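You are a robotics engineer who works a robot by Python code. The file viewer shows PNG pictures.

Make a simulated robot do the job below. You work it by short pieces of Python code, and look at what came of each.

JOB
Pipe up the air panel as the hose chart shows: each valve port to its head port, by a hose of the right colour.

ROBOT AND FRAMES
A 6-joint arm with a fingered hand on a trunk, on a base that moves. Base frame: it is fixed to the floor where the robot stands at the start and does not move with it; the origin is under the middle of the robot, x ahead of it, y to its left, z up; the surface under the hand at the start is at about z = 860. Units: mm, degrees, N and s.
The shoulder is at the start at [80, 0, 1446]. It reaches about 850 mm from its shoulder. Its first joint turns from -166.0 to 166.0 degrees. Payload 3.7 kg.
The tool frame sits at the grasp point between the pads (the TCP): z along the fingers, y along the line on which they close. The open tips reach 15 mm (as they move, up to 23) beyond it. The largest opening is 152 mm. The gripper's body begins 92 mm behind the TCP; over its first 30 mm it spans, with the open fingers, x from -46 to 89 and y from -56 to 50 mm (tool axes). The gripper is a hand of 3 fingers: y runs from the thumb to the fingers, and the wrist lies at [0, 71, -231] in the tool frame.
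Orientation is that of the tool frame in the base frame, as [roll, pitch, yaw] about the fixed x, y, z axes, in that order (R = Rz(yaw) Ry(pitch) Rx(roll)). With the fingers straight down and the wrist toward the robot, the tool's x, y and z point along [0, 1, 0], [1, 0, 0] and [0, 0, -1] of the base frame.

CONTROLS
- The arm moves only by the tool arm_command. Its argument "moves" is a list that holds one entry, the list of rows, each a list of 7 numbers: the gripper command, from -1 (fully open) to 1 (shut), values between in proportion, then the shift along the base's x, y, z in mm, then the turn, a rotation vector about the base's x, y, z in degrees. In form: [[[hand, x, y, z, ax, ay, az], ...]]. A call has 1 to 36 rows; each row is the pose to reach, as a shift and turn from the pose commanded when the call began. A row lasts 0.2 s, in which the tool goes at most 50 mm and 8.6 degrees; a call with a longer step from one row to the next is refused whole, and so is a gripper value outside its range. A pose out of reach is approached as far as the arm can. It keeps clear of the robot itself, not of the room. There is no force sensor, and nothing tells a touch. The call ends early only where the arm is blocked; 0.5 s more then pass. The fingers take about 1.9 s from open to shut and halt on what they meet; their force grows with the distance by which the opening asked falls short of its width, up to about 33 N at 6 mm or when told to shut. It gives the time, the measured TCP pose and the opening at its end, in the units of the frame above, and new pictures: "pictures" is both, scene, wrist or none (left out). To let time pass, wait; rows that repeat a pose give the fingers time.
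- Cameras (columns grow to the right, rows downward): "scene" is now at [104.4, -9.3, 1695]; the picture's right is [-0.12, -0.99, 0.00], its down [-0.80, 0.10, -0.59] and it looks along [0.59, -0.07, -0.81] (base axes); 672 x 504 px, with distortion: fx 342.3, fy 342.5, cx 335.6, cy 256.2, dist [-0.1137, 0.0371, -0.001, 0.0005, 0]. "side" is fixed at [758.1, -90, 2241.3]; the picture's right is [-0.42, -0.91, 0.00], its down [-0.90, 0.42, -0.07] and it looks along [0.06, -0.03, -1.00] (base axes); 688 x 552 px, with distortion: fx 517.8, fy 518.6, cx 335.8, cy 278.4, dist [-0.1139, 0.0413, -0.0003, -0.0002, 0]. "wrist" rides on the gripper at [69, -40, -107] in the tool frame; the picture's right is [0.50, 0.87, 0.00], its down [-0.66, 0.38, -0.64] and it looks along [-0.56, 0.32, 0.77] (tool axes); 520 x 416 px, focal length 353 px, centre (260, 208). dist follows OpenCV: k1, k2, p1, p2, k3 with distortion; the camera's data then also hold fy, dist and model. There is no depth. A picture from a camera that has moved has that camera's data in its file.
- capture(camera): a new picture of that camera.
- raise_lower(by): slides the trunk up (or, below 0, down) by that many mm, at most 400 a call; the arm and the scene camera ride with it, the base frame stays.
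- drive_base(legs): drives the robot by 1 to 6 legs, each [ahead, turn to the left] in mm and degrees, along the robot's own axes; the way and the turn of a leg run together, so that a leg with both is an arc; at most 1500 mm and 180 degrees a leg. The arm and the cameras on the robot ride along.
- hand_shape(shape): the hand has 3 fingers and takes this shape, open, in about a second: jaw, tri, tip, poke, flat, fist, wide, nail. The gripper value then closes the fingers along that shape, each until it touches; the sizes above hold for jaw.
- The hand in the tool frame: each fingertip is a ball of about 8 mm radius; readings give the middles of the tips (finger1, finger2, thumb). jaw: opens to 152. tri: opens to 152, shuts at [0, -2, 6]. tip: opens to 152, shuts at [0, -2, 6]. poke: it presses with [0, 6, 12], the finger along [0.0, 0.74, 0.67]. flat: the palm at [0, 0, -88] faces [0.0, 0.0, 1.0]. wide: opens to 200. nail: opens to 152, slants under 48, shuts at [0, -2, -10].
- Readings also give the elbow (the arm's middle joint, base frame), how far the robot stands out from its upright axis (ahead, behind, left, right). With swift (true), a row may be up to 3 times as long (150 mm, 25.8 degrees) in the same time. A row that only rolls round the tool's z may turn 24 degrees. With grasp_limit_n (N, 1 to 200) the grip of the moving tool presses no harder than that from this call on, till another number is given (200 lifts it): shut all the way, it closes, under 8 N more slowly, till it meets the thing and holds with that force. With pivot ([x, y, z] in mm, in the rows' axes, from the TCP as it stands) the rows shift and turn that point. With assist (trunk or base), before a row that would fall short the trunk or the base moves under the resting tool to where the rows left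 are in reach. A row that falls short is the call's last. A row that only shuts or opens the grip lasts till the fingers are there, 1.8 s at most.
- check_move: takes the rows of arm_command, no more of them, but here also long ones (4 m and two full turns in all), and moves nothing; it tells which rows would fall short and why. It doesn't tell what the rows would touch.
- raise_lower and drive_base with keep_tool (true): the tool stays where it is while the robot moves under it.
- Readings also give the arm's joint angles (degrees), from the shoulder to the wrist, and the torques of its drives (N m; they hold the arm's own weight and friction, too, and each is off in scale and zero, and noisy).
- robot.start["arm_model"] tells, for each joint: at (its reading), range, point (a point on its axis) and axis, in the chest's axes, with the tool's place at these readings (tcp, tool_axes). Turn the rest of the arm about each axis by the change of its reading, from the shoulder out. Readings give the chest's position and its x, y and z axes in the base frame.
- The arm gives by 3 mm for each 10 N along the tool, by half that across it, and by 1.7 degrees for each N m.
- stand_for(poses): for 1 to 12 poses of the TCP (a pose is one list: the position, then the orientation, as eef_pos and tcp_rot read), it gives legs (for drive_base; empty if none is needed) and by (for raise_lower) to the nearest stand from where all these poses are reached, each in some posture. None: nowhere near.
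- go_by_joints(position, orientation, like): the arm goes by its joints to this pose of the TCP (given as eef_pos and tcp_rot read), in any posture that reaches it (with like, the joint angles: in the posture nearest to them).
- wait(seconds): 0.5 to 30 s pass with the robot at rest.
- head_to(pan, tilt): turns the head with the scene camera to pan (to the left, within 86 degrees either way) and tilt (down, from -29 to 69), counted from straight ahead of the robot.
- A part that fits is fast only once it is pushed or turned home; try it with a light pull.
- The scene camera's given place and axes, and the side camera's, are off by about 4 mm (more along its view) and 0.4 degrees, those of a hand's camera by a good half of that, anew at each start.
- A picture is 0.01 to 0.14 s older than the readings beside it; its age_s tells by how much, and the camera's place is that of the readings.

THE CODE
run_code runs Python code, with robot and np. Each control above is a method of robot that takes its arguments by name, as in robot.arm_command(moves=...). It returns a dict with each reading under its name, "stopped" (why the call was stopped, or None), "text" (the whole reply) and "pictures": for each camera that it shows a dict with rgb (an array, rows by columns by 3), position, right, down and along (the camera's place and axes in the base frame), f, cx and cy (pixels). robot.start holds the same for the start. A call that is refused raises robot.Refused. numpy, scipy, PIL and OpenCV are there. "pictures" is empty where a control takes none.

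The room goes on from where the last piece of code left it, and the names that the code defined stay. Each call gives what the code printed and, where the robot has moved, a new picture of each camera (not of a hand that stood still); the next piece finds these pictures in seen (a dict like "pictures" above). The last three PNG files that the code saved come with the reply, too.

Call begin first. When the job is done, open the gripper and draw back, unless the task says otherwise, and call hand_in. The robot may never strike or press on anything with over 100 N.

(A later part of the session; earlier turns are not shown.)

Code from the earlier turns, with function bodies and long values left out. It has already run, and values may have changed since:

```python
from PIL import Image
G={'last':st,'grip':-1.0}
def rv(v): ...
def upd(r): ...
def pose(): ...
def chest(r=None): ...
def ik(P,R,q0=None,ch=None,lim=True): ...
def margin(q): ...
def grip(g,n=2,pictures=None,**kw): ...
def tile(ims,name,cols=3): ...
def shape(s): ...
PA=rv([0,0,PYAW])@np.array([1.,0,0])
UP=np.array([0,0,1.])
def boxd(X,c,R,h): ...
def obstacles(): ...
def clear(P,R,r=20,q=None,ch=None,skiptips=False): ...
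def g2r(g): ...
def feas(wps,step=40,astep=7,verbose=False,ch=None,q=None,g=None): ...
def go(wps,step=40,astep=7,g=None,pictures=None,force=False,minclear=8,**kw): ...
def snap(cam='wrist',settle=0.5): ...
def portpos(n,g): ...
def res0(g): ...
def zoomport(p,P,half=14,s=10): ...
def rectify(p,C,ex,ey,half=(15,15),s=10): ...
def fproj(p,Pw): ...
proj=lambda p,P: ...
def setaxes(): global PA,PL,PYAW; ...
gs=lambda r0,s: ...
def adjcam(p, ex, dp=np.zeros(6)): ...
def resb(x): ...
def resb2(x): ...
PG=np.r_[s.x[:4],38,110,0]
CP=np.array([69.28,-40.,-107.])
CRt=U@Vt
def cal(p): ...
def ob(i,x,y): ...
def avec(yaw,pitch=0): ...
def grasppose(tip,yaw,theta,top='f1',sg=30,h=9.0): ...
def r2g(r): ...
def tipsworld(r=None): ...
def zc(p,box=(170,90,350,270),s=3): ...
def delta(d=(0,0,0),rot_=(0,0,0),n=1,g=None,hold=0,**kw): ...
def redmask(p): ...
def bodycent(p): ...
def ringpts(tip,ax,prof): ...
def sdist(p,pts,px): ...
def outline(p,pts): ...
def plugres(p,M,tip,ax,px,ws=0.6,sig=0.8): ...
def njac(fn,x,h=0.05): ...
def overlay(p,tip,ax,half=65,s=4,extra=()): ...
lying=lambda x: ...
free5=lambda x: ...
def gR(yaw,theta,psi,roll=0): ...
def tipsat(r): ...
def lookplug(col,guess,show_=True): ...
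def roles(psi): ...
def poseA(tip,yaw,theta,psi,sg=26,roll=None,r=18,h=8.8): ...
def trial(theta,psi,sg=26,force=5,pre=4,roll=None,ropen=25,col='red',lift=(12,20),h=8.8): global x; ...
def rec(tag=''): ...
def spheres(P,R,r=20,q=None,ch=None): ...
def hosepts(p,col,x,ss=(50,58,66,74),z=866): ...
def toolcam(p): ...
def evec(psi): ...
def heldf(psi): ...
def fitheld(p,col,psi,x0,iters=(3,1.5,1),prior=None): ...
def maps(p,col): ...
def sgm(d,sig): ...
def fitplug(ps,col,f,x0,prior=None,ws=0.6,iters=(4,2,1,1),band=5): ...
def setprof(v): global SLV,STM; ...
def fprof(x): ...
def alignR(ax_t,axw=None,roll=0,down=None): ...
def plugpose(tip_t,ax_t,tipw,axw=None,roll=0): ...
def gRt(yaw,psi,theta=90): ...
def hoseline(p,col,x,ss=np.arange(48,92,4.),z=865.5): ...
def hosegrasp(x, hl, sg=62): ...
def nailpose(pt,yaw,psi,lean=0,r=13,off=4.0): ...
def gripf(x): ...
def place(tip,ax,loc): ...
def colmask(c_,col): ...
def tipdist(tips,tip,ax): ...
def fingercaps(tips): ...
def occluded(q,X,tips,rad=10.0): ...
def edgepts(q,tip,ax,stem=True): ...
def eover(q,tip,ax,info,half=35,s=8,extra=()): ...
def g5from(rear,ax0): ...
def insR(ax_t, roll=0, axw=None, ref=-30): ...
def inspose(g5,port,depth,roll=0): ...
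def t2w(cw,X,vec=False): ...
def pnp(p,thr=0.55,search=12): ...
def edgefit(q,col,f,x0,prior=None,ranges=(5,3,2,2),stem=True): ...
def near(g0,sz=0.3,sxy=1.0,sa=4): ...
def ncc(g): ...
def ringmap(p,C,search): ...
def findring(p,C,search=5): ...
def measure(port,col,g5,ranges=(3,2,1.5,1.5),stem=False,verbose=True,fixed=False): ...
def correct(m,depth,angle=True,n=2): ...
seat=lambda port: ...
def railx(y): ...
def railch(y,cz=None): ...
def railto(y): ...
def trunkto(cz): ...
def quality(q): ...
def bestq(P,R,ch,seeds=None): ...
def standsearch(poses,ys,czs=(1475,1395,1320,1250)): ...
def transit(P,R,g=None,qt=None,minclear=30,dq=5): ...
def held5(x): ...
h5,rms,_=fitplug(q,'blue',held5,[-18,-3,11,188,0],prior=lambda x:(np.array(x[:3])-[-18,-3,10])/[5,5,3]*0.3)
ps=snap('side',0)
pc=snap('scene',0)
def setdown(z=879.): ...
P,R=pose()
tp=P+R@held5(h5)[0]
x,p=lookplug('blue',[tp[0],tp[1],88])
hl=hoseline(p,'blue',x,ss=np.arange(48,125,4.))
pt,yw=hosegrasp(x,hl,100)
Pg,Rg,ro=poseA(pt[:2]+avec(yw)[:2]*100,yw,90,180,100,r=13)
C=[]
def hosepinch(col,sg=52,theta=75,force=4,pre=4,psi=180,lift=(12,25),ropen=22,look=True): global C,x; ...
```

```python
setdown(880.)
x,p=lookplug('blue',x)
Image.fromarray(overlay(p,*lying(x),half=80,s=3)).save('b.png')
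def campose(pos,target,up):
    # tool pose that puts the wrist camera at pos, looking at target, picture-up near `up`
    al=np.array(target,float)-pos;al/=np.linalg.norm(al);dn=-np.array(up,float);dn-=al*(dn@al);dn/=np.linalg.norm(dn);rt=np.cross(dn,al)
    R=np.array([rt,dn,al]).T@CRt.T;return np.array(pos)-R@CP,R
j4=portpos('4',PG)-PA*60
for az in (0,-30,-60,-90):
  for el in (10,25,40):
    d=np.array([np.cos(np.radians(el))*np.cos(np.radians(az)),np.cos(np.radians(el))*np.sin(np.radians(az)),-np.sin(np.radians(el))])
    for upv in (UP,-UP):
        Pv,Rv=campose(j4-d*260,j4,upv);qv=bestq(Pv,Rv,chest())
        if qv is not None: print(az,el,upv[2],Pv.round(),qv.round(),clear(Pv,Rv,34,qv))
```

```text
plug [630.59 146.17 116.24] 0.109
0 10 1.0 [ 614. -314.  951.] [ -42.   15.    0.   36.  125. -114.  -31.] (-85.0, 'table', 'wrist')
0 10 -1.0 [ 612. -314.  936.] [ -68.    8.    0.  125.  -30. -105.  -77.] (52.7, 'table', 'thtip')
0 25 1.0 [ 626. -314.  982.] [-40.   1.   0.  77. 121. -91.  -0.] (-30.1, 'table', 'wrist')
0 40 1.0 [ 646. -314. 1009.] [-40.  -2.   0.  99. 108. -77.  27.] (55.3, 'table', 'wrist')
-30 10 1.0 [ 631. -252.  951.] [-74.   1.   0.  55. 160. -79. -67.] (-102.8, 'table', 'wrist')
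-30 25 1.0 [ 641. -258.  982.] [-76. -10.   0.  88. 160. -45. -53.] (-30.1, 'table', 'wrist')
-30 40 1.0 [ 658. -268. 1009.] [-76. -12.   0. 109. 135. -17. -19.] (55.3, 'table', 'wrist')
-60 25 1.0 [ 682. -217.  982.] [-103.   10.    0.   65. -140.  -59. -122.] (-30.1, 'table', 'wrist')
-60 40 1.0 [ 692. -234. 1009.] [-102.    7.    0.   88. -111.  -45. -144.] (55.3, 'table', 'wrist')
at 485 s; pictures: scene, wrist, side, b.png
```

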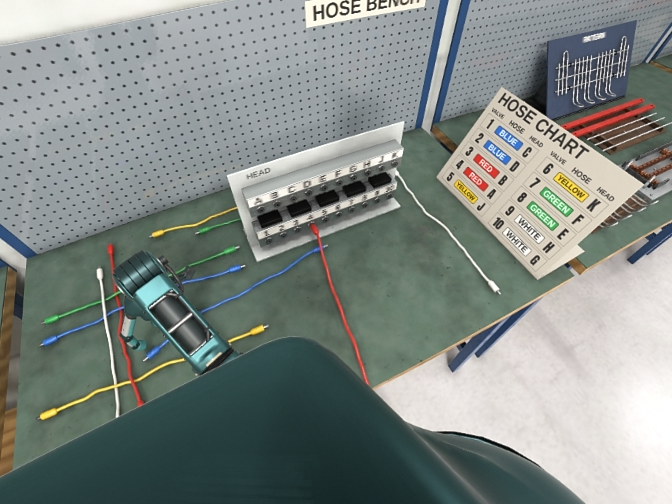

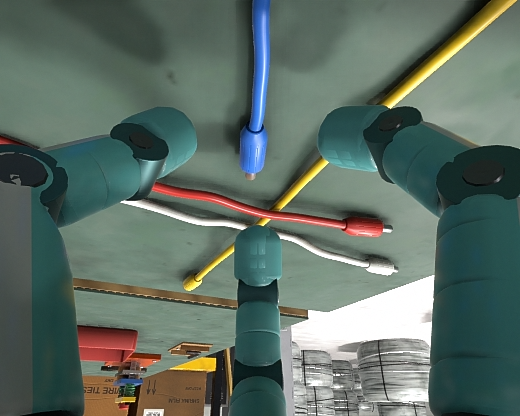

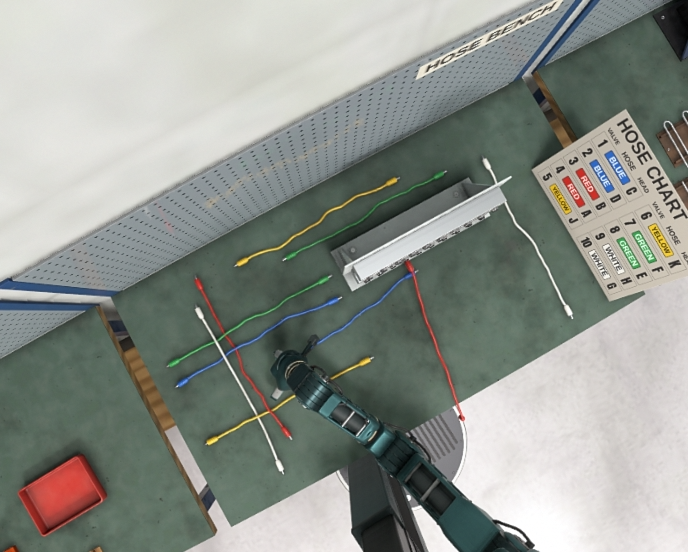

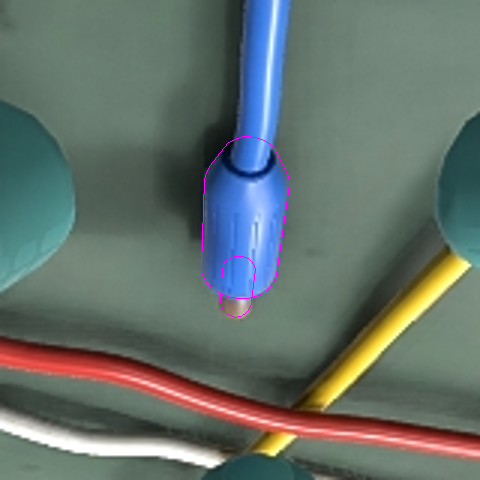

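```python
delta([0,0,60],n=2)
for az in (-25,-15,-5,5):
    el=15;d=np.array([np.cos(np.radians(el))*np.cos(np.radians(az)),np.cos(np.radians(el))*np.sin(np.radians(az)),-np.sin(np.radians(el))])
    pos=np.array([540,-190,975.])
    Pv,Rv=campose(pos,pos+d,-UP);qv=bestq(Pv,Rv,chest())
    if qv is not None:
        print(az,Pv.round(),qv.round(),clear(Pv,Rv,60,qv))
        if margin(qv)>3: break
transit(Pv,Rv,g=r2g(60),qt=qv)
p=snap();Image.fromarray(p['rgb'][::-1,::-1]).resize((1300,1040),Image.BICUBIC).save('a.png')
```

```text
5 [ 666. -179.  933.] [ -91.   17.    0.  112.  -38. -114.  -67.] (43.1, 'table', 'thtip')
at 490 s; pictures: scene, wrist, side, a.png
```

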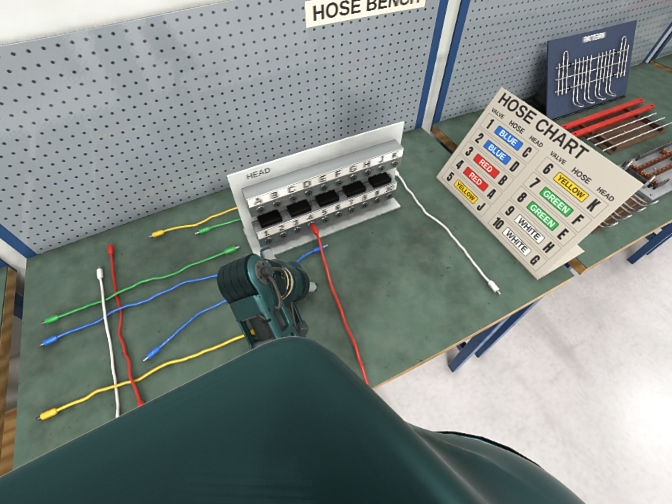

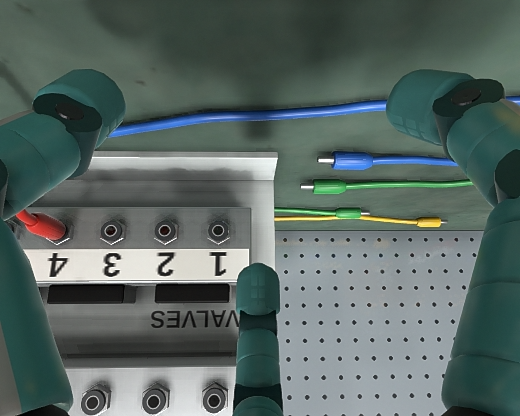

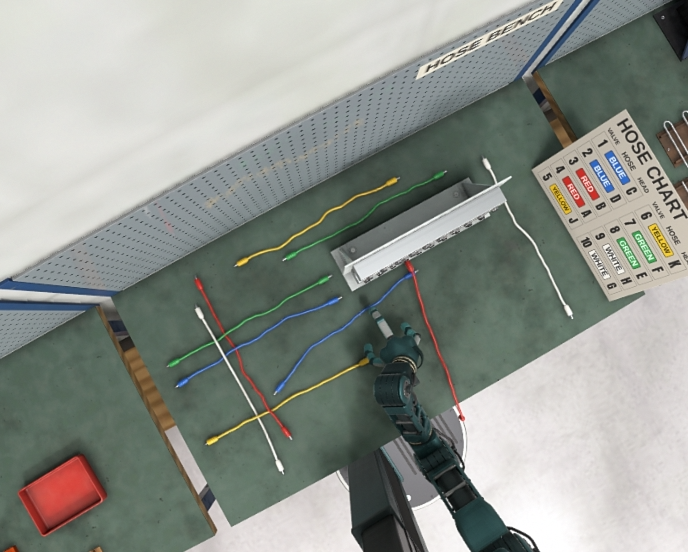

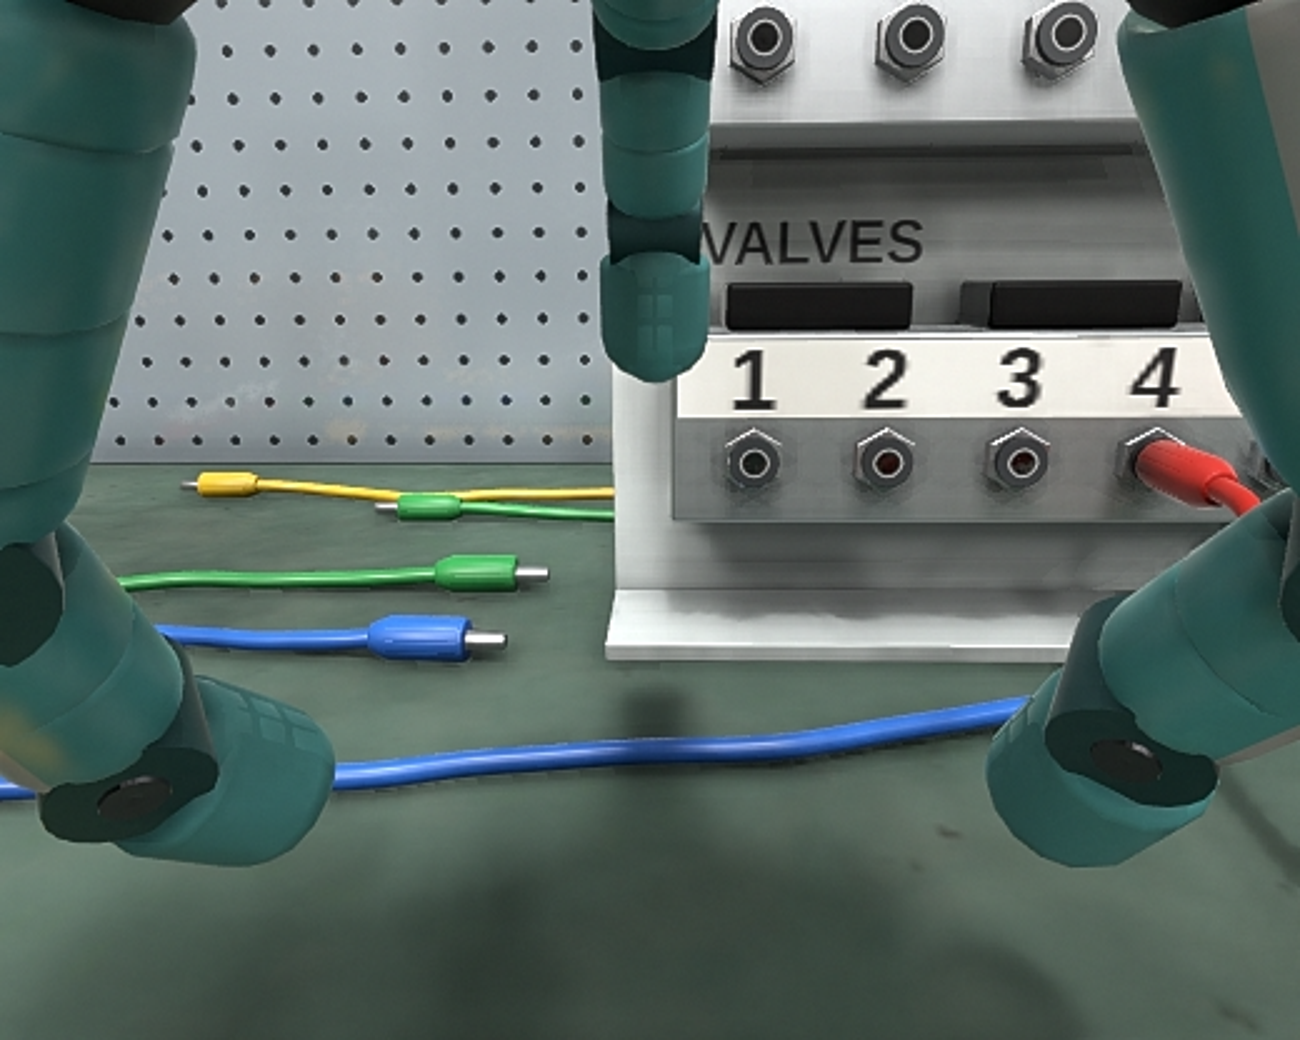

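```python
go([(pose()[0]+[-10,-55,5],None)],g=r2g(80));grip(r2g(80),2)
p=snap();Image.fromarray(p['rgb'][::-1,::-1]).resize((1300,1040),Image.BICUBIC).save('a.png')
```

```text
at 492 s; pictures: scene, wrist, side, a.png
```

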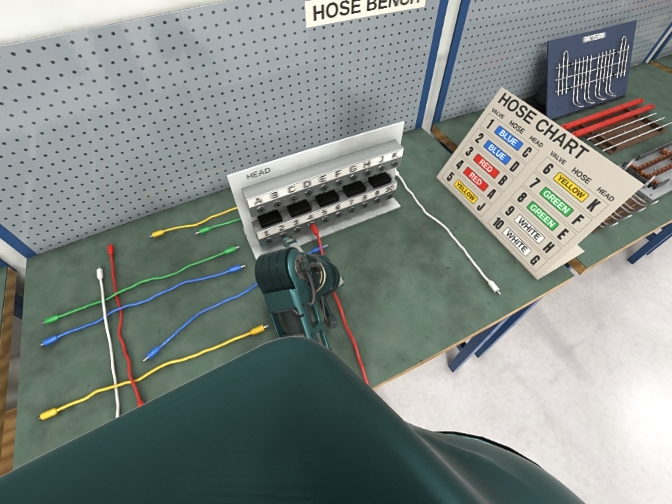

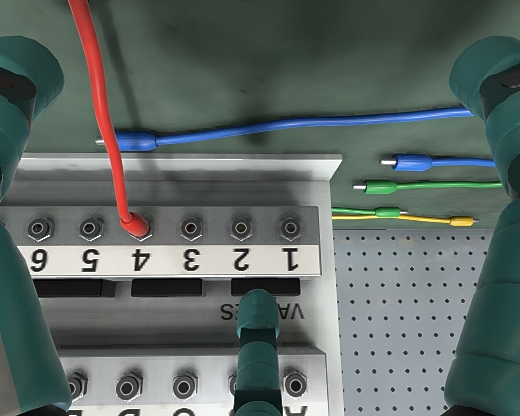

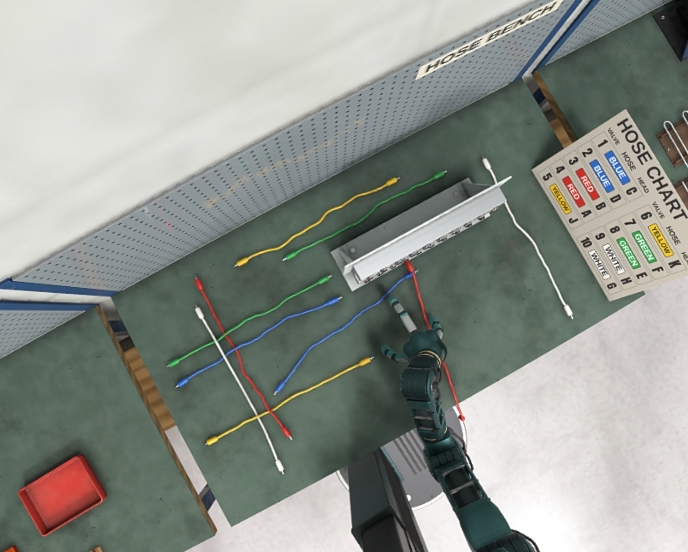

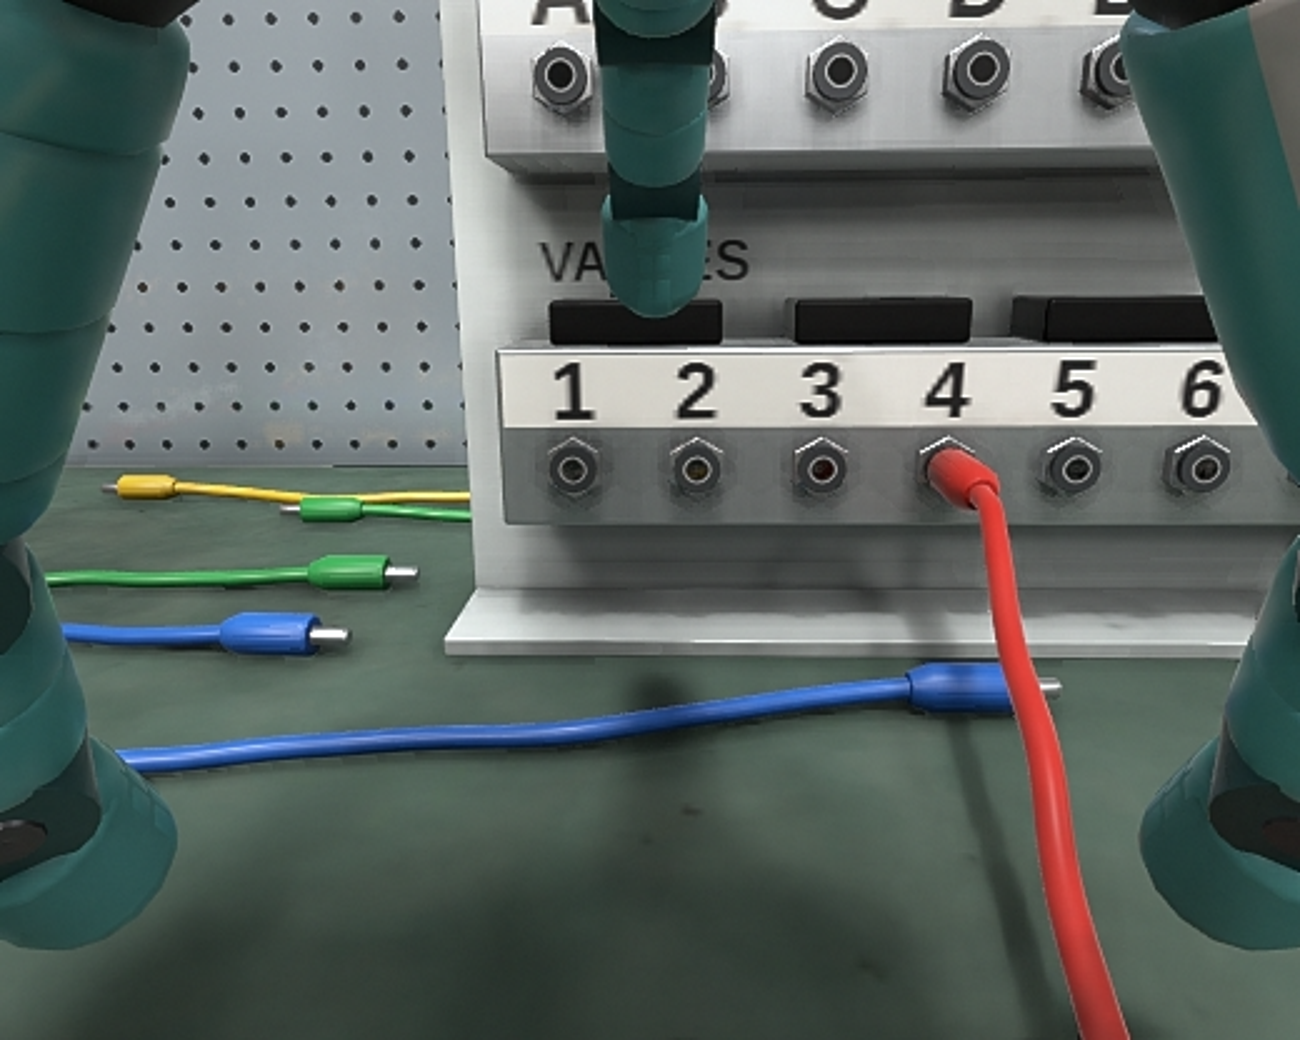

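```python
def dpose(tip_t,ax_t,port,depth,lean=0,roll=0,yaw=0):
    # hand upright with the plug along PA, rolled about PA; then leaned back about the plug's neck
    zt=np.array([0,0,1.])-ax_t*ax_t[2];zt/=np.linalg.norm(zt);d=rv(PA*roll)@(-UP)
    R=np.array([PA,d,np.cross(PA,d)]).T@np.array([ax_t,zt,np.cross(ax_t,zt)])
    nk=portpos(port,PG)+PA*(depth-42);R=rv(UP*yaw)@rv(-np.cross(UP,PA)*lean)@R
    return nk-R@(tip_t-ax_t*42),R
ax_t=evec(180);tip_t=ax_t*54+[0,-4,-9]
sh=G['last']['shape'];G['last']['shape']='nail'
for dep,lean in ((-10,0),(0,0),(4,5),(8,10),(14.5,15),(14.5,20),(14.5,25)):
    P,R=dpose(tip_t,ax_t,'2',dep,lean);print(dep,lean,P,clear(P,R,9))
for roll in (-20,0,20):
    print(roll,standsearch([dpose(tip_t,ax_t,'2',d_,l_,roll) for d_,l_ in ((-40,0),(0,0),(14,20))],np.arange(-400,100,50)))
print(x)
for psi in (180,120):
    Pn,Rn=nailpose(x[:2]-avec(x[2])[:2]*54,x[2],psi);print(psi,standsearch([(Pn,Rn)],np.arange(-400,100,50)))
G['last']['shape']=sh
```

```text
-10 0 [ 728.71 -234.1   912.64] (15.7, 'valveblk', 'f2')
0 0 [ 738.69 -233.47  912.64] (5.7, 'valveblk', 'f2')
4 5 [ 743.51 -233.17  911.63] (5.0, 'valveblk', 'f2')
8 10 [ 748.42 -232.85  910.69] (4.5, 'valveblk', 'f2')
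14.5 15 [ 755.89 -232.38  909.84] (1.8, 'valveblk', 'f2')
14.5 20 [ 756.96 -232.31  909.08] (5.8, 'valveblk', 'f2')
14.5 25 [ 758.08 -232.24  908.41] (10.0, 'valveblk', 'f2')
-20 []
0 []
20 []
[630.59 146.17 116.24]
180 [(np.float64(17.9), np.int64(-250), 1320, [-133.0, 50.0, 0.0, 38.0, -16.0, -52.0, -154.0]), (np.float64(16.5), np.int64(-200), 1395, [-129.0, 44.0, 0.0, 34.0, -16.0, -40.0, -155.0]), (np.float64(16.2), np.int64(-300), 1250, [-136.0, 63.0, 0.0, 27.0, -19.0, -54.0, -150.0]), (np.float64(13.2), np.int64(-250), 1250, [-133.0, 50.0, 0.0, 55.0, -14.0, -67.0, -159.0])]
120 [(np.float64(41.7), np.int64(50), 1395, [-109.0, 25.0, 0.0, 70.0, -34.0, -73.0, -120.0]), (np.float64(37.7), np.int64(0), 1395, [-115.0, 29.0, 0.0, 63.0, -36.0, -74.0, -113.0]), (np.float64(31.8), np.int64(-50), 1395, [-120.0, 35.0, 0.0, 53.0, -38.0, -74.0, -106.0]), (np.float64(29.0), np.int64(50), 1320, [-109.0, 26.0, 0.0, 84.0, -32.0, -86.0, -129.0])]
at 492 s; pictures: none, as the robot has not moved
```

```python
def stands(poses,ys=np.arange(-550,100,50),czs=(1475,1395,1320,1250),n=4):
    out=[]
    for y in ys:
        for cz in czs:
            ch=railch(y,cz);qs=[]
            for P,R in poses:
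                q=bestq(P,R,ch)
                if q is None: break
                qs.append(q)
            else: out.append((round(float(min(quality(q) for q in qs)),1),int(y),cz,qs[0].round().tolist()))
    return sorted(out,reverse=True)[:n]
tip_t=ax_t*58+[0,-4,-9]
I_=[dpose(tip_t,ax_t,'2',d_,l_,0) for d_,l_ in ((-40,0),(0,0),(14,20))]
print(stands(I_))
Pn,Rn=nailpose(x[:2]-avec(x[2])[:2]*58,x[2],180)
print(stands(I_+[(Pn,Rn)]))
```

```text
[(23.6, -50, 1395, [-82.0, 36.0, 0.0, 62.0, -40.0, -91.0, -101.0]), (22.3, 50, 1320, [-71.0, 43.0, 0.0, 66.0, -38.0, -93.0, -116.0]), (20.7, 0, 1395, [-77.0, 38.0, 0.0, 58.0, -39.0, -86.0, -104.0]), (19.3, -100, 1395, [-88.0, 35.0, 0.0, 64.0, -40.0, -96.0, -97.0])]
[(12.8, -200, 1395, [-100.0, 37.0, 0.0, 61.0, -40.0, -102.0, -88.0]), (6.5, -150, 1395, [-94.0, 35.0, 0.0, 64.0, -41.0, -99.0, -93.0]), (4.6, 50, 1320, [-71.0, 43.0, 0.0, 66.0, -38.0, -93.0, -116.0]), (3.6, -150, 1320, [-94.0, 38.0, 0.0, 76.0, -43.0, -110.0, -103.0])]
at 492 s; pictures: none, as the robot has not moved
```

```python
go([(pose()[0]+[-20,0,80],None)],g=r2g(34))
trunkto(1395);railto(-200);shape('nail');grip(r2g(34),2,grasp_limit_n=200)
Pn,Rn=nailpose(x[:2]-avec(x[2])[:2]*40,x[2],180)
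transit(Pn+[0,0,55],Rn)
x,p=lookplug('blue',x);hl=hoseline(p,'blue',x);Image.fromarray(overlay(p,*lying(x),extra=[hl],half=80,s=3)).save('b.png')
print(G['last']['robot x, y, heading'],G['last']['joint angles'],hosegrasp(x,hl,57))
```

```text
Traceback (most recent call last):
  File "code101", line 2, in <module>
    go([(pose()[0]+[-20,0,80],None)],g=r2g(34))
    ~~^^^^^^^^^^^^^^^^^^^^^^^^^^^^^^^^^^^^^^^^^
  File "code32", line 48, in go
    raise Exception('infeasible %s'%f)
Exception: infeasible {'margin': 0.0, 'err': 64.4, 'maxjump': 5.3, 'q': array([ -82.  ,   23.29,    0.  ,  128.04,  -41.93, -115.  ,  -88.16]), 'clear': (81.6, 'table', 'elbow')}
at 492 s; pictures: none, as the robot has not moved
```

```python
trunkto(1395);railto(-200);shape('nail');grip(r2g(34),2,grasp_limit_n=200)
Pn,Rn=nailpose(x[:2]-avec(x[2])[:2]*40,x[2],180)
transit(Pn+[0,0,55],Rn)
x,p=lookplug('blue',x);hl=hoseline(p,'blue',x);Image.fromarray(overlay(p,*lying(x),extra=[hl],half=80,s=3)).save('b.png')
print(G['last']['robot x, y, heading'],G['last']['joint angles'],hosegrasp(x,hl,57))
```

```text
plug [629.33 149.06 116.45] 0.114
[204.8, -200.7, -84.3] [-128.3, 41.4, 0.0, 52.1, -13.6, -55.8, -158.4] (array([653.38,  97.46, 865.5 ]), np.float64(117.34939675868254))
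at 507 s; pictures: scene, wrist, side, b.png
```

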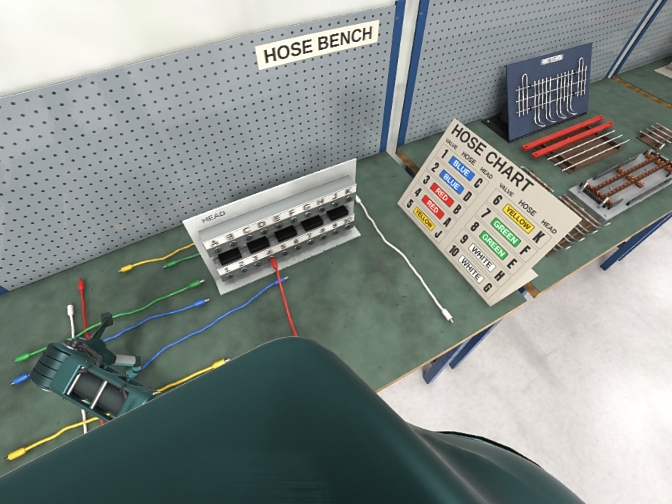

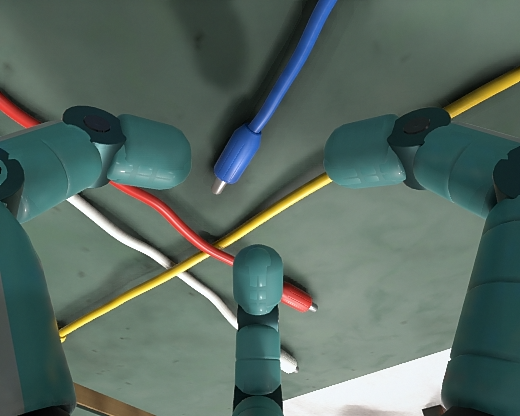

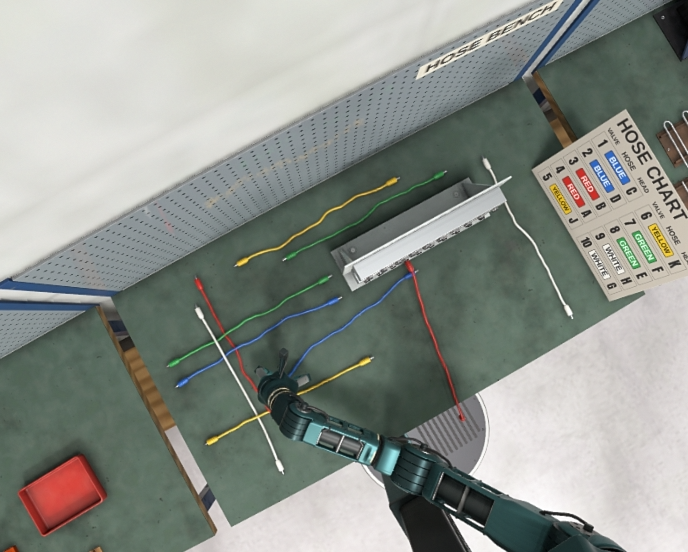

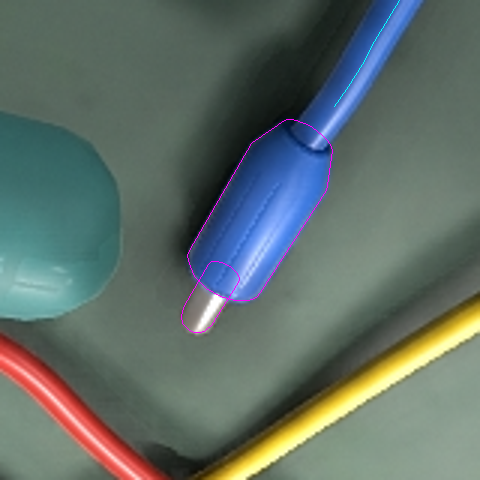

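```python
def nailpinch(pt,yw,psi=180,pre=3.5,ropen=20,lift=(12,25),f2=15):
    global C
    Pn,Rn=nailpose(pt,yw,psi)
    go([(Pn+[0,0,15],Rn)],g=r2g(ropen),minclear=0);grip(r2g(ropen),2)
    go([(Pn+[0,0,-pre],Rn)],step=6,minclear=-14);C=[];rec('down')
    grip(1,3,grasp_limit_n=5);rec('shut')
    for d in lift: delta([0,0,d],n=3);rec('lift')
    grip(1,3,grasp_limit_n=f2);rec('firm')
    tile([zc(c_,(140,110,350,310),3) for c_ in C],'a.png',2)
pt,yw=hosegrasp(x,hl,56);nailpinch(pt,yw)
```

```text
down [647.7  96.9 858. ] 24.4 [ 18.1   9.2 -10.2 -17.3  10.3 -10.1   0.1 -19.5  -9.6]
shut [648.3  96.7 856.9] 7.2 [ 10.    5.3  -9.8  -8.6   5.  -10.3   0.1 -12.5  -9.9]
lift [648.   97.2 867.8] 6.4 [ 10.    5.3  -9.8  -8.6   5.  -10.3   0.7 -13.2  -8.9]
lift [647.7  95.7 891. ] 6.4 [ 10.    5.3  -9.8  -8.6   5.  -10.3   0.7 -13.2  -8.9]
firm [647.7  95.7 891. ] 5.3 [ 10.    6.1  -9.   -8.6   5.  -10.3  -0.4 -11.7  -9.1]
at 516 s; pictures: scene, wrist, side, a.png
```

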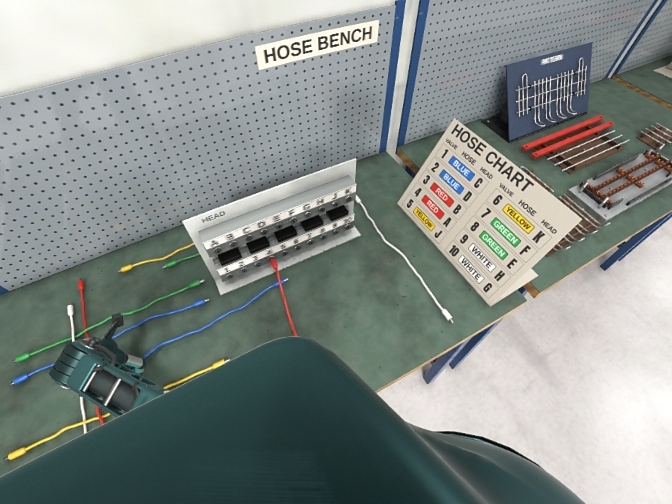

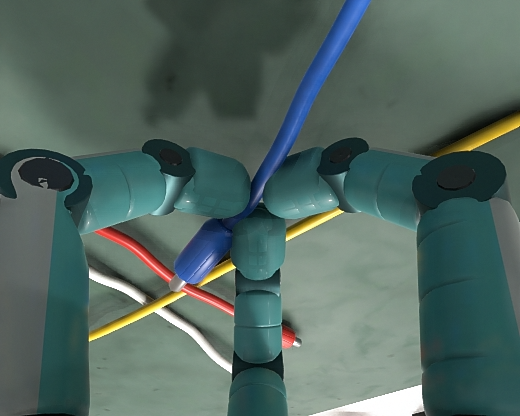

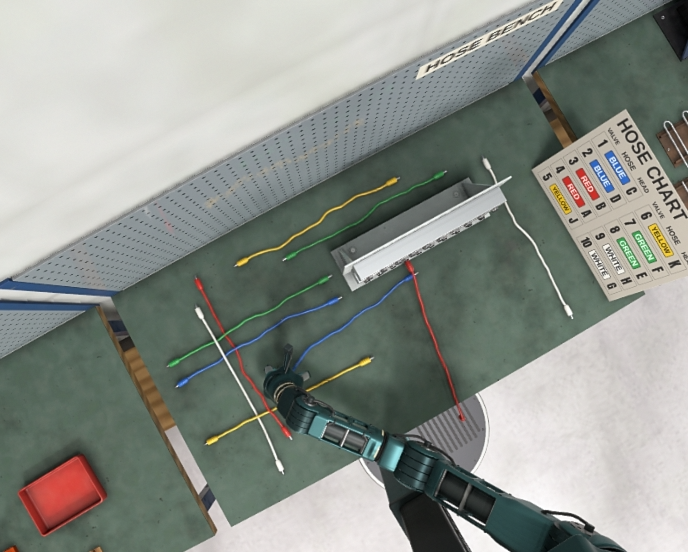

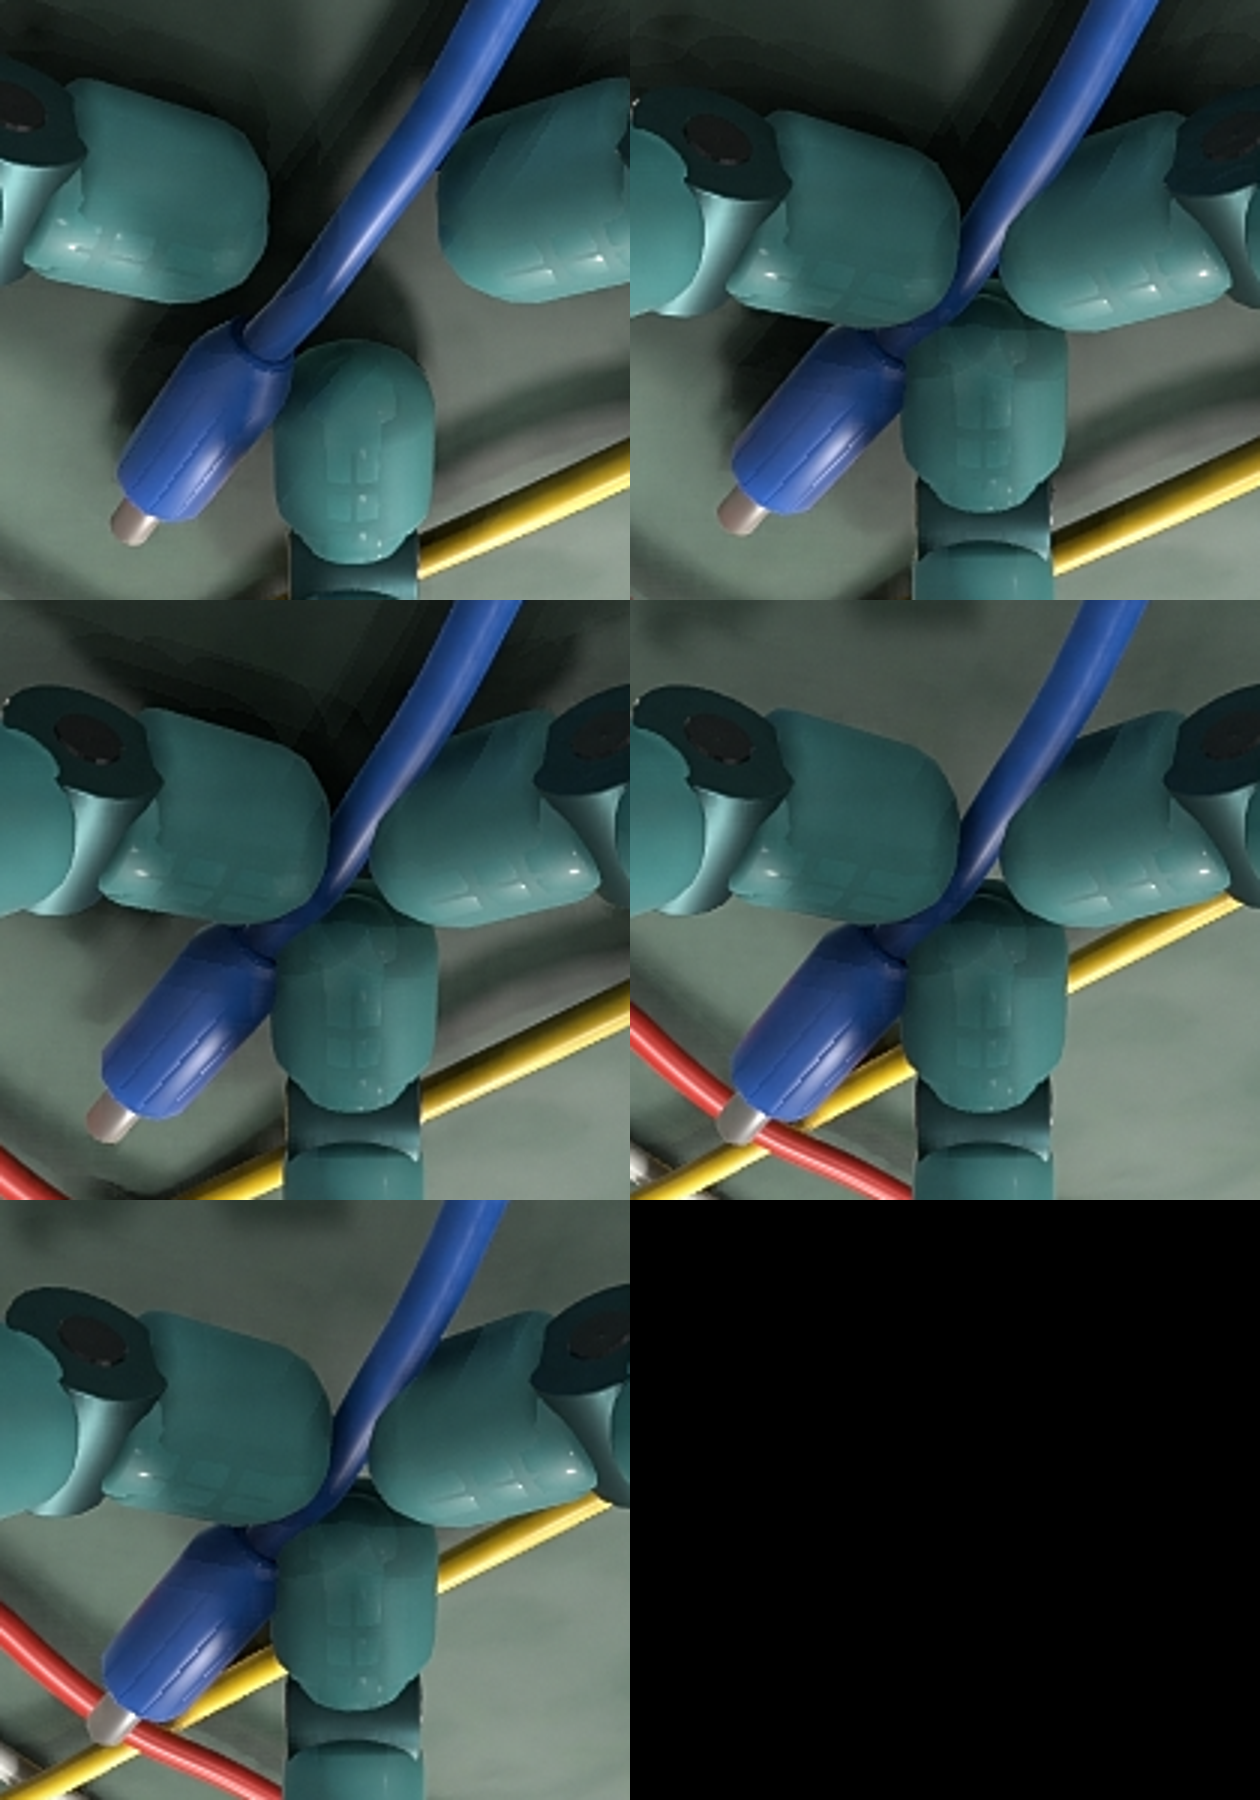

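```python
ims=[]
for c_ in C:
    q=toolcam(c_)
    h,rms,_=fitplug(q,'blue',held5,[-15,-5,-10,186,0],prior=lambda x:(np.array(x[2:3])+10)/2*0.3)
    h2,info=edgefit(q,'blue',held5,h,prior=lambda x:np.array([(x[2]+10)/20]),ranges=(3,2,1.5,1.5))
    print(h,h2,held5(h2)[0],round(info['rms'],2),info['n'],np.sqrt(np.linalg.eigvalsh(info['tipcov'])))
    ims.append(eover(q,*held5(h2),info,half=50,s=5))
tile(ims,'a.png',3)
```

```text
[-14.31  -4.96  -5.48 184.11  -5.24] [-10.62  -7.31  -9.92 180.96  -1.96] [-52.59  -8.01 -11.36] 0.3 183 [0.05 0.08 0.37]
[-17.2   -5.34  -3.82 186.76  -3.49] [-11.28  -7.47  -9.64 185.43  -0.99] [-53.09 -11.44 -10.37] 0.31 129 [0.05 0.09 0.7 ]
[-18.17  -4.93  -2.95 186.98  -5.84] [-15.25  -5.97  -6.14 186.28  -3.96] [-56.9  -10.55  -9.04] 0.29 158 [0.07 0.08 0.68]
[-17.71  -5.06  -3.91 187.1   -4.91] [-12.08  -7.04  -9.73 185.7   -2.45] [-53.84 -11.2  -11.53] 0.35 150 [0.06 0.07 0.54]
[-17.43  -4.74  -3.92 187.71  -5.59] [-11.86  -6.62  -9.21 186.33  -3.85] [-53.51 -11.24 -12.04] 0.29 134 [0.06 0.08 0.85]
at 516 s; pictures: a.png
```

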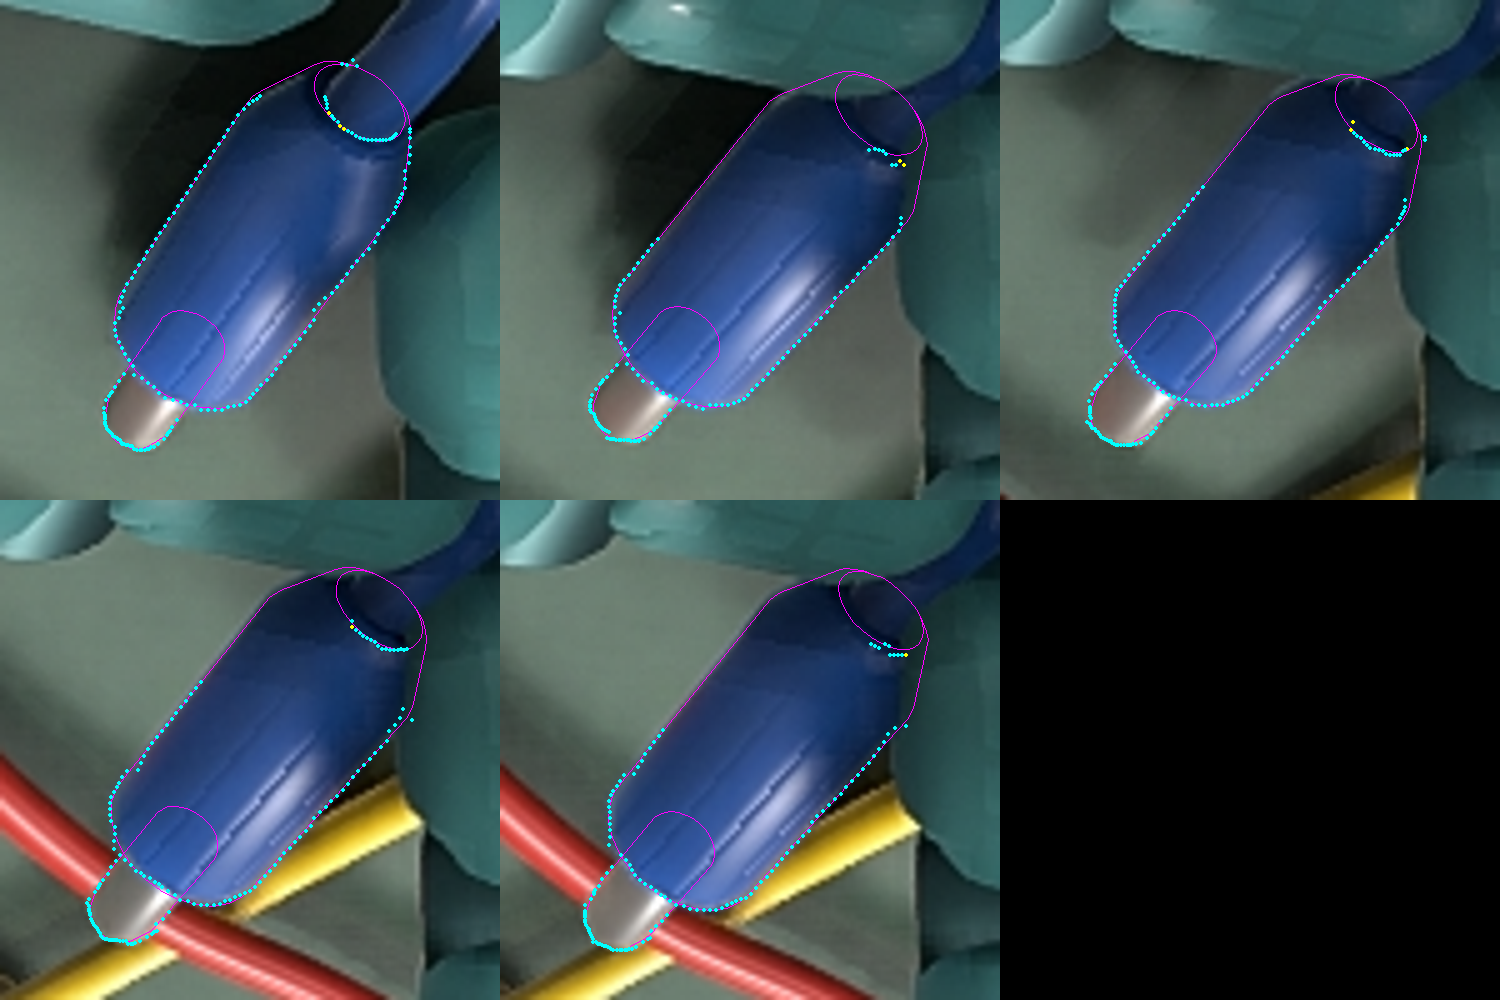

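```python
def leanR(heading,lean,psi=180,roll=0): return gR(heading,90,psi,0) if lean==0 and roll==0 else rv(avec(heading)*roll)@rv(-np.cross(UP,avec(heading))*lean)@gR(heading,90,psi,0)
hz=lambda z0=-9.7,s=0.3:(lambda x:np.array([(x[2]-z0)/s]))
h,info=edgefit(toolcam(C[3]),'blue',held5,[-12,-7,-9.7,186,-2],prior=hz(),ranges=(3,2,1.5,1.5));print(h,held5(h))
W=[([660,60,980],leanR(105,5)),([670,-20,1100],leanR(80,25)),([670,-120,1220],leanR(45,50)),([650,-200,1320],leanR(10,75)),([560,-220,1330],leanR(4,80))]
for k in range(1,len(W)+1): print(feas(W[:k],30,7))
```

```text
[-12.09  -7.01  -9.71 185.74  -2.47] (array([-53.84, -11.21, -11.52]), array([-0.99, -0.1 , -0.04]))
{'margin': 12.0, 'err': 0.0, 'maxjump': 8.8, 'q': array([-122.24,   36.86,    0.  ,   75.38,  -11.31,  -73.53, -155.93]), 'clear': (56.1, 'table', 'f1tip')}
{'margin': 12.0, 'err': 0.0, 'maxjump': 8.8, 'q': array([-109.42,   33.38,    0.  ,  107.1 ,   -5.98,  -94.72, -138.75]), 'clear': (56.1, 'table', 'f1tip')}
{'margin': 7.3, 'err': 0.0, 'maxjump': 8.8, 'q': array([-100.61,   30.86,    0.  ,  136.76,  -17.15, -107.71, -114.16]), 'clear': (56.1, 'table', 'f1tip')}
{'margin': 0.0, 'err': 22.7, 'maxjump': 8.8, 'q': array([-112.03,   30.04,    0.  ,  147.  ,  -58.74, -101.77, -100.33]), 'clear': (56.1, 'table', 'f1tip')}
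{'margin': 0.0, 'err': 116.0, 'maxjump': 8.8, 'q': array([-128.12,   22.79,    0.  ,  147.  ,  -81.71,  -99.28, -106.88]), 'clear': (56.1, 'table', 'f1tip')}
at 516 s; pictures: none, as the robot has not moved
```

```python
bx,by,hd=G['last']['robot x, y, heading']
for cz in (1395,1475):
    ch=railch(by,cz)
    for P_ in ([650,-200,1150],[650,-200,1200],[700,-200,1200],[700,-200,1250],[600,-200,1150]):
        out=[]
        for lean in (0,15,30,45,60,75):
            q=bestq(np.array(P_,float),leanR(4,lean),ch);out.append(None if q is None else round(quality(q)))
        print(cz,P_,out)
```

```text
1395 [650, -200, 1150] [None, None, None, 3, 12, 14]
1395 [650, -200, 1200] [None, None, None, None, 8, 8]
1395 [700, -200, 1200] [None, None, None, 2, 15, 17]
1395 [700, -200, 1250] [None, None, None, None, 10, 13]
1395 [600, -200, 1150] [None, None, None, None, 4, 7]
1475 [650, -200, 1150] [None, None, 0, 12, 22, 27]
1475 [650, -200, 1200] [None, None, None, 6, 15, 19]
1475 [700, -200, 1200] [None, None, None, 10, 24, 27]
1475 [700, -200, 1250] [None, None, None, 5, 19, 20]
1475 [600, -200, 1150] [None, None, None, 8, 14, 20]
at 516 s; pictures: none, as the robot has not moved
```

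```python
trunkto(1475)
W=[([665,30,1030],leanR(100,12)),([680,-40,1120],leanR(75,30)),([690,-120,1200],leanR(40,52)),([680,-190,1230],leanR(4,62)),([640,-200,1200],leanR(-10,62))]
print(feas(W,30,7))
go(W,step=25,astep=6);wait_=upd(robot.wait(seconds=1))
```

```text
{'margin': 9.5, 'err': 0.0, 'maxjump': 9.0, 'q': array([-121.67,   10.38,    0.  ,  125.37,  -75.5 , -105.48,  -62.48]), 'clear': (116.6, 'headblk', 'cam')}
at 525 s; pictures: scene, wrist, side
```

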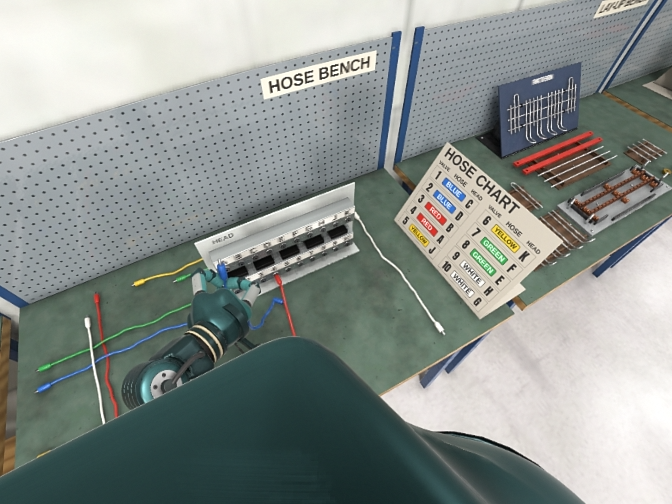

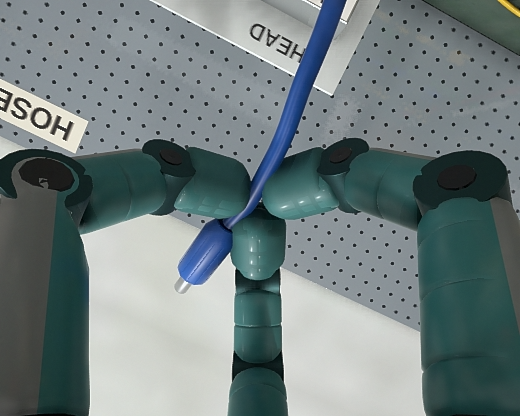

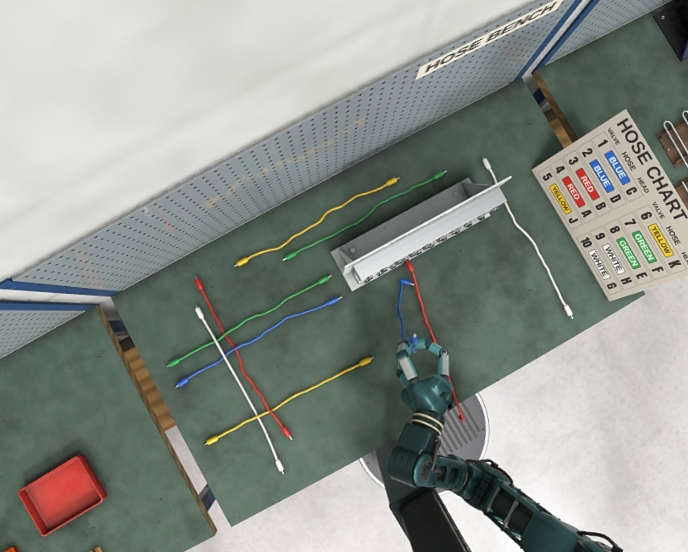

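```python
def bestori(P,ch,heads=range(-30,100,15),leans=(45,60,75,90),rolls=(0,),psi=180,q0=None):
    out=[]
    for hd_ in heads:
        for ln in leans:
            for ro in rolls:
                R=leanR(hd_,ln,psi,ro);q,e=ik(np.array(P,float),R,q0 if q0 is not None else G['last']['joint angles'],ch)
                if e<1: out.append((round(float(quality(q)),1),hd_,ln,ro,q.round().tolist()))
    return sorted(out,reverse=True)[:2]
for y in (-200,-400):
    for P_ in ([680,-200,1310],[560,-200,1310],[480,-200,1310],[480,-200,1250]):
        print(y,P_,bestori(P_,railch(y,1475)))
tile([zc(snap('side',0),(380,255,440,315),8),zc(snap('scene',0),(240,275,300,335),8)],'a.png',2)
```

```text
-200 [680, -200, 1310] [(35.3, 75, 90, 0, [-67.0, 19.0, 0.0, 112.0, 65.0, -64.0, -133.0]), (30.8, 90, 75, 0, [-67.0, 33.0, 0.0, 102.0, 67.0, -84.0, -141.0])]
-200 [560, -200, 1310] [(24.9, 90, 90, 0, [-58.0, 13.0, 0.0, 122.0, 82.0, -82.0, -134.0]), (18.6, 90, 75, 0, [-60.0, 20.0, 0.0, 128.0, 72.0, -92.0, -131.0])]
-200 [480, -200, 1310] [(11.3, 90, 90, 0, [-50.0, 3.0, 0.0, 136.0, 88.0, -88.0, -131.0]), (4.1, 90, 75, 0, [-51.0, 12.0, 0.0, 143.0, 80.0, -98.0, -125.0])]
-200 [480, -200, 1250] [(19.7, 90, 90, 0, [-50.0, -3.0, 0.0, 127.0, 88.0, -87.0, -146.0]), (10.4, 90, 75, 0, [-51.0, 2.0, 0.0, 137.0, 78.0, -95.0, -141.0])]
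-400 [680, -200, 1310] [(41.4, 90, 90, 0, [-94.0, 23.0, 0.0, 105.0, 56.0, -55.0, -131.0]), (36.8, 90, 75, 0, [-95.0, 29.0, 0.0, 110.0, 43.0, -70.0, -127.0])]
-400 [560, -200, 1310] [(15.5, 90, 90, 0, [-97.0, 6.0, 0.0, 131.0, 48.0, -59.0, -120.0]), (10.7, 30, 90, 0, [-151.0, 3.0, 0.0, 136.0, -79.0, -80.0, -50.0])]
-400 [480, -200, 1310] [(1.3, 90, 90, 0, [-101.0, -6.0, 0.0, 146.0, 43.0, -58.0, -116.0])]
-400 [480, -200, 1250] [(10.6, 90, 90, 0, [-101.0, -13.0, 0.0, 136.0, 52.0, -47.0, -131.0]), (4.7, 75, 90, 0, [-116.0, -21.0, 0.0, 142.0, 10.0, -32.0, -99.0])]
at 525 s; pictures: a.png
```

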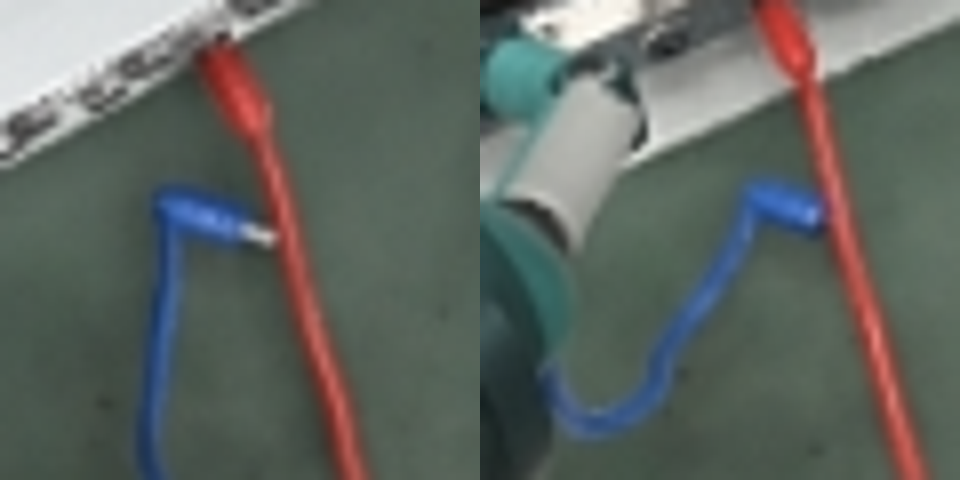

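```python
W=[([700,-190,1260],leanR(20,75)),([700,-190,1320],leanR(60,85)),([620,-190,1325],leanR(90,90)),([490,-210,1300],leanR(100,90))]
print(feas(W,30,7))
go(W,step=25,astep=6);wait_=upd(robot.wait(seconds=1))
```

```text
{'margin': 11.4, 'err': 0.0, 'maxjump': 14.0, 'q': array([ -50.17,    9.34,    0.  ,  124.59,   92.93,  -93.03, -135.97]), 'clear': (202.1, 'plate', 'f1')}
at 531 s; pictures: scene, wrist, side
```

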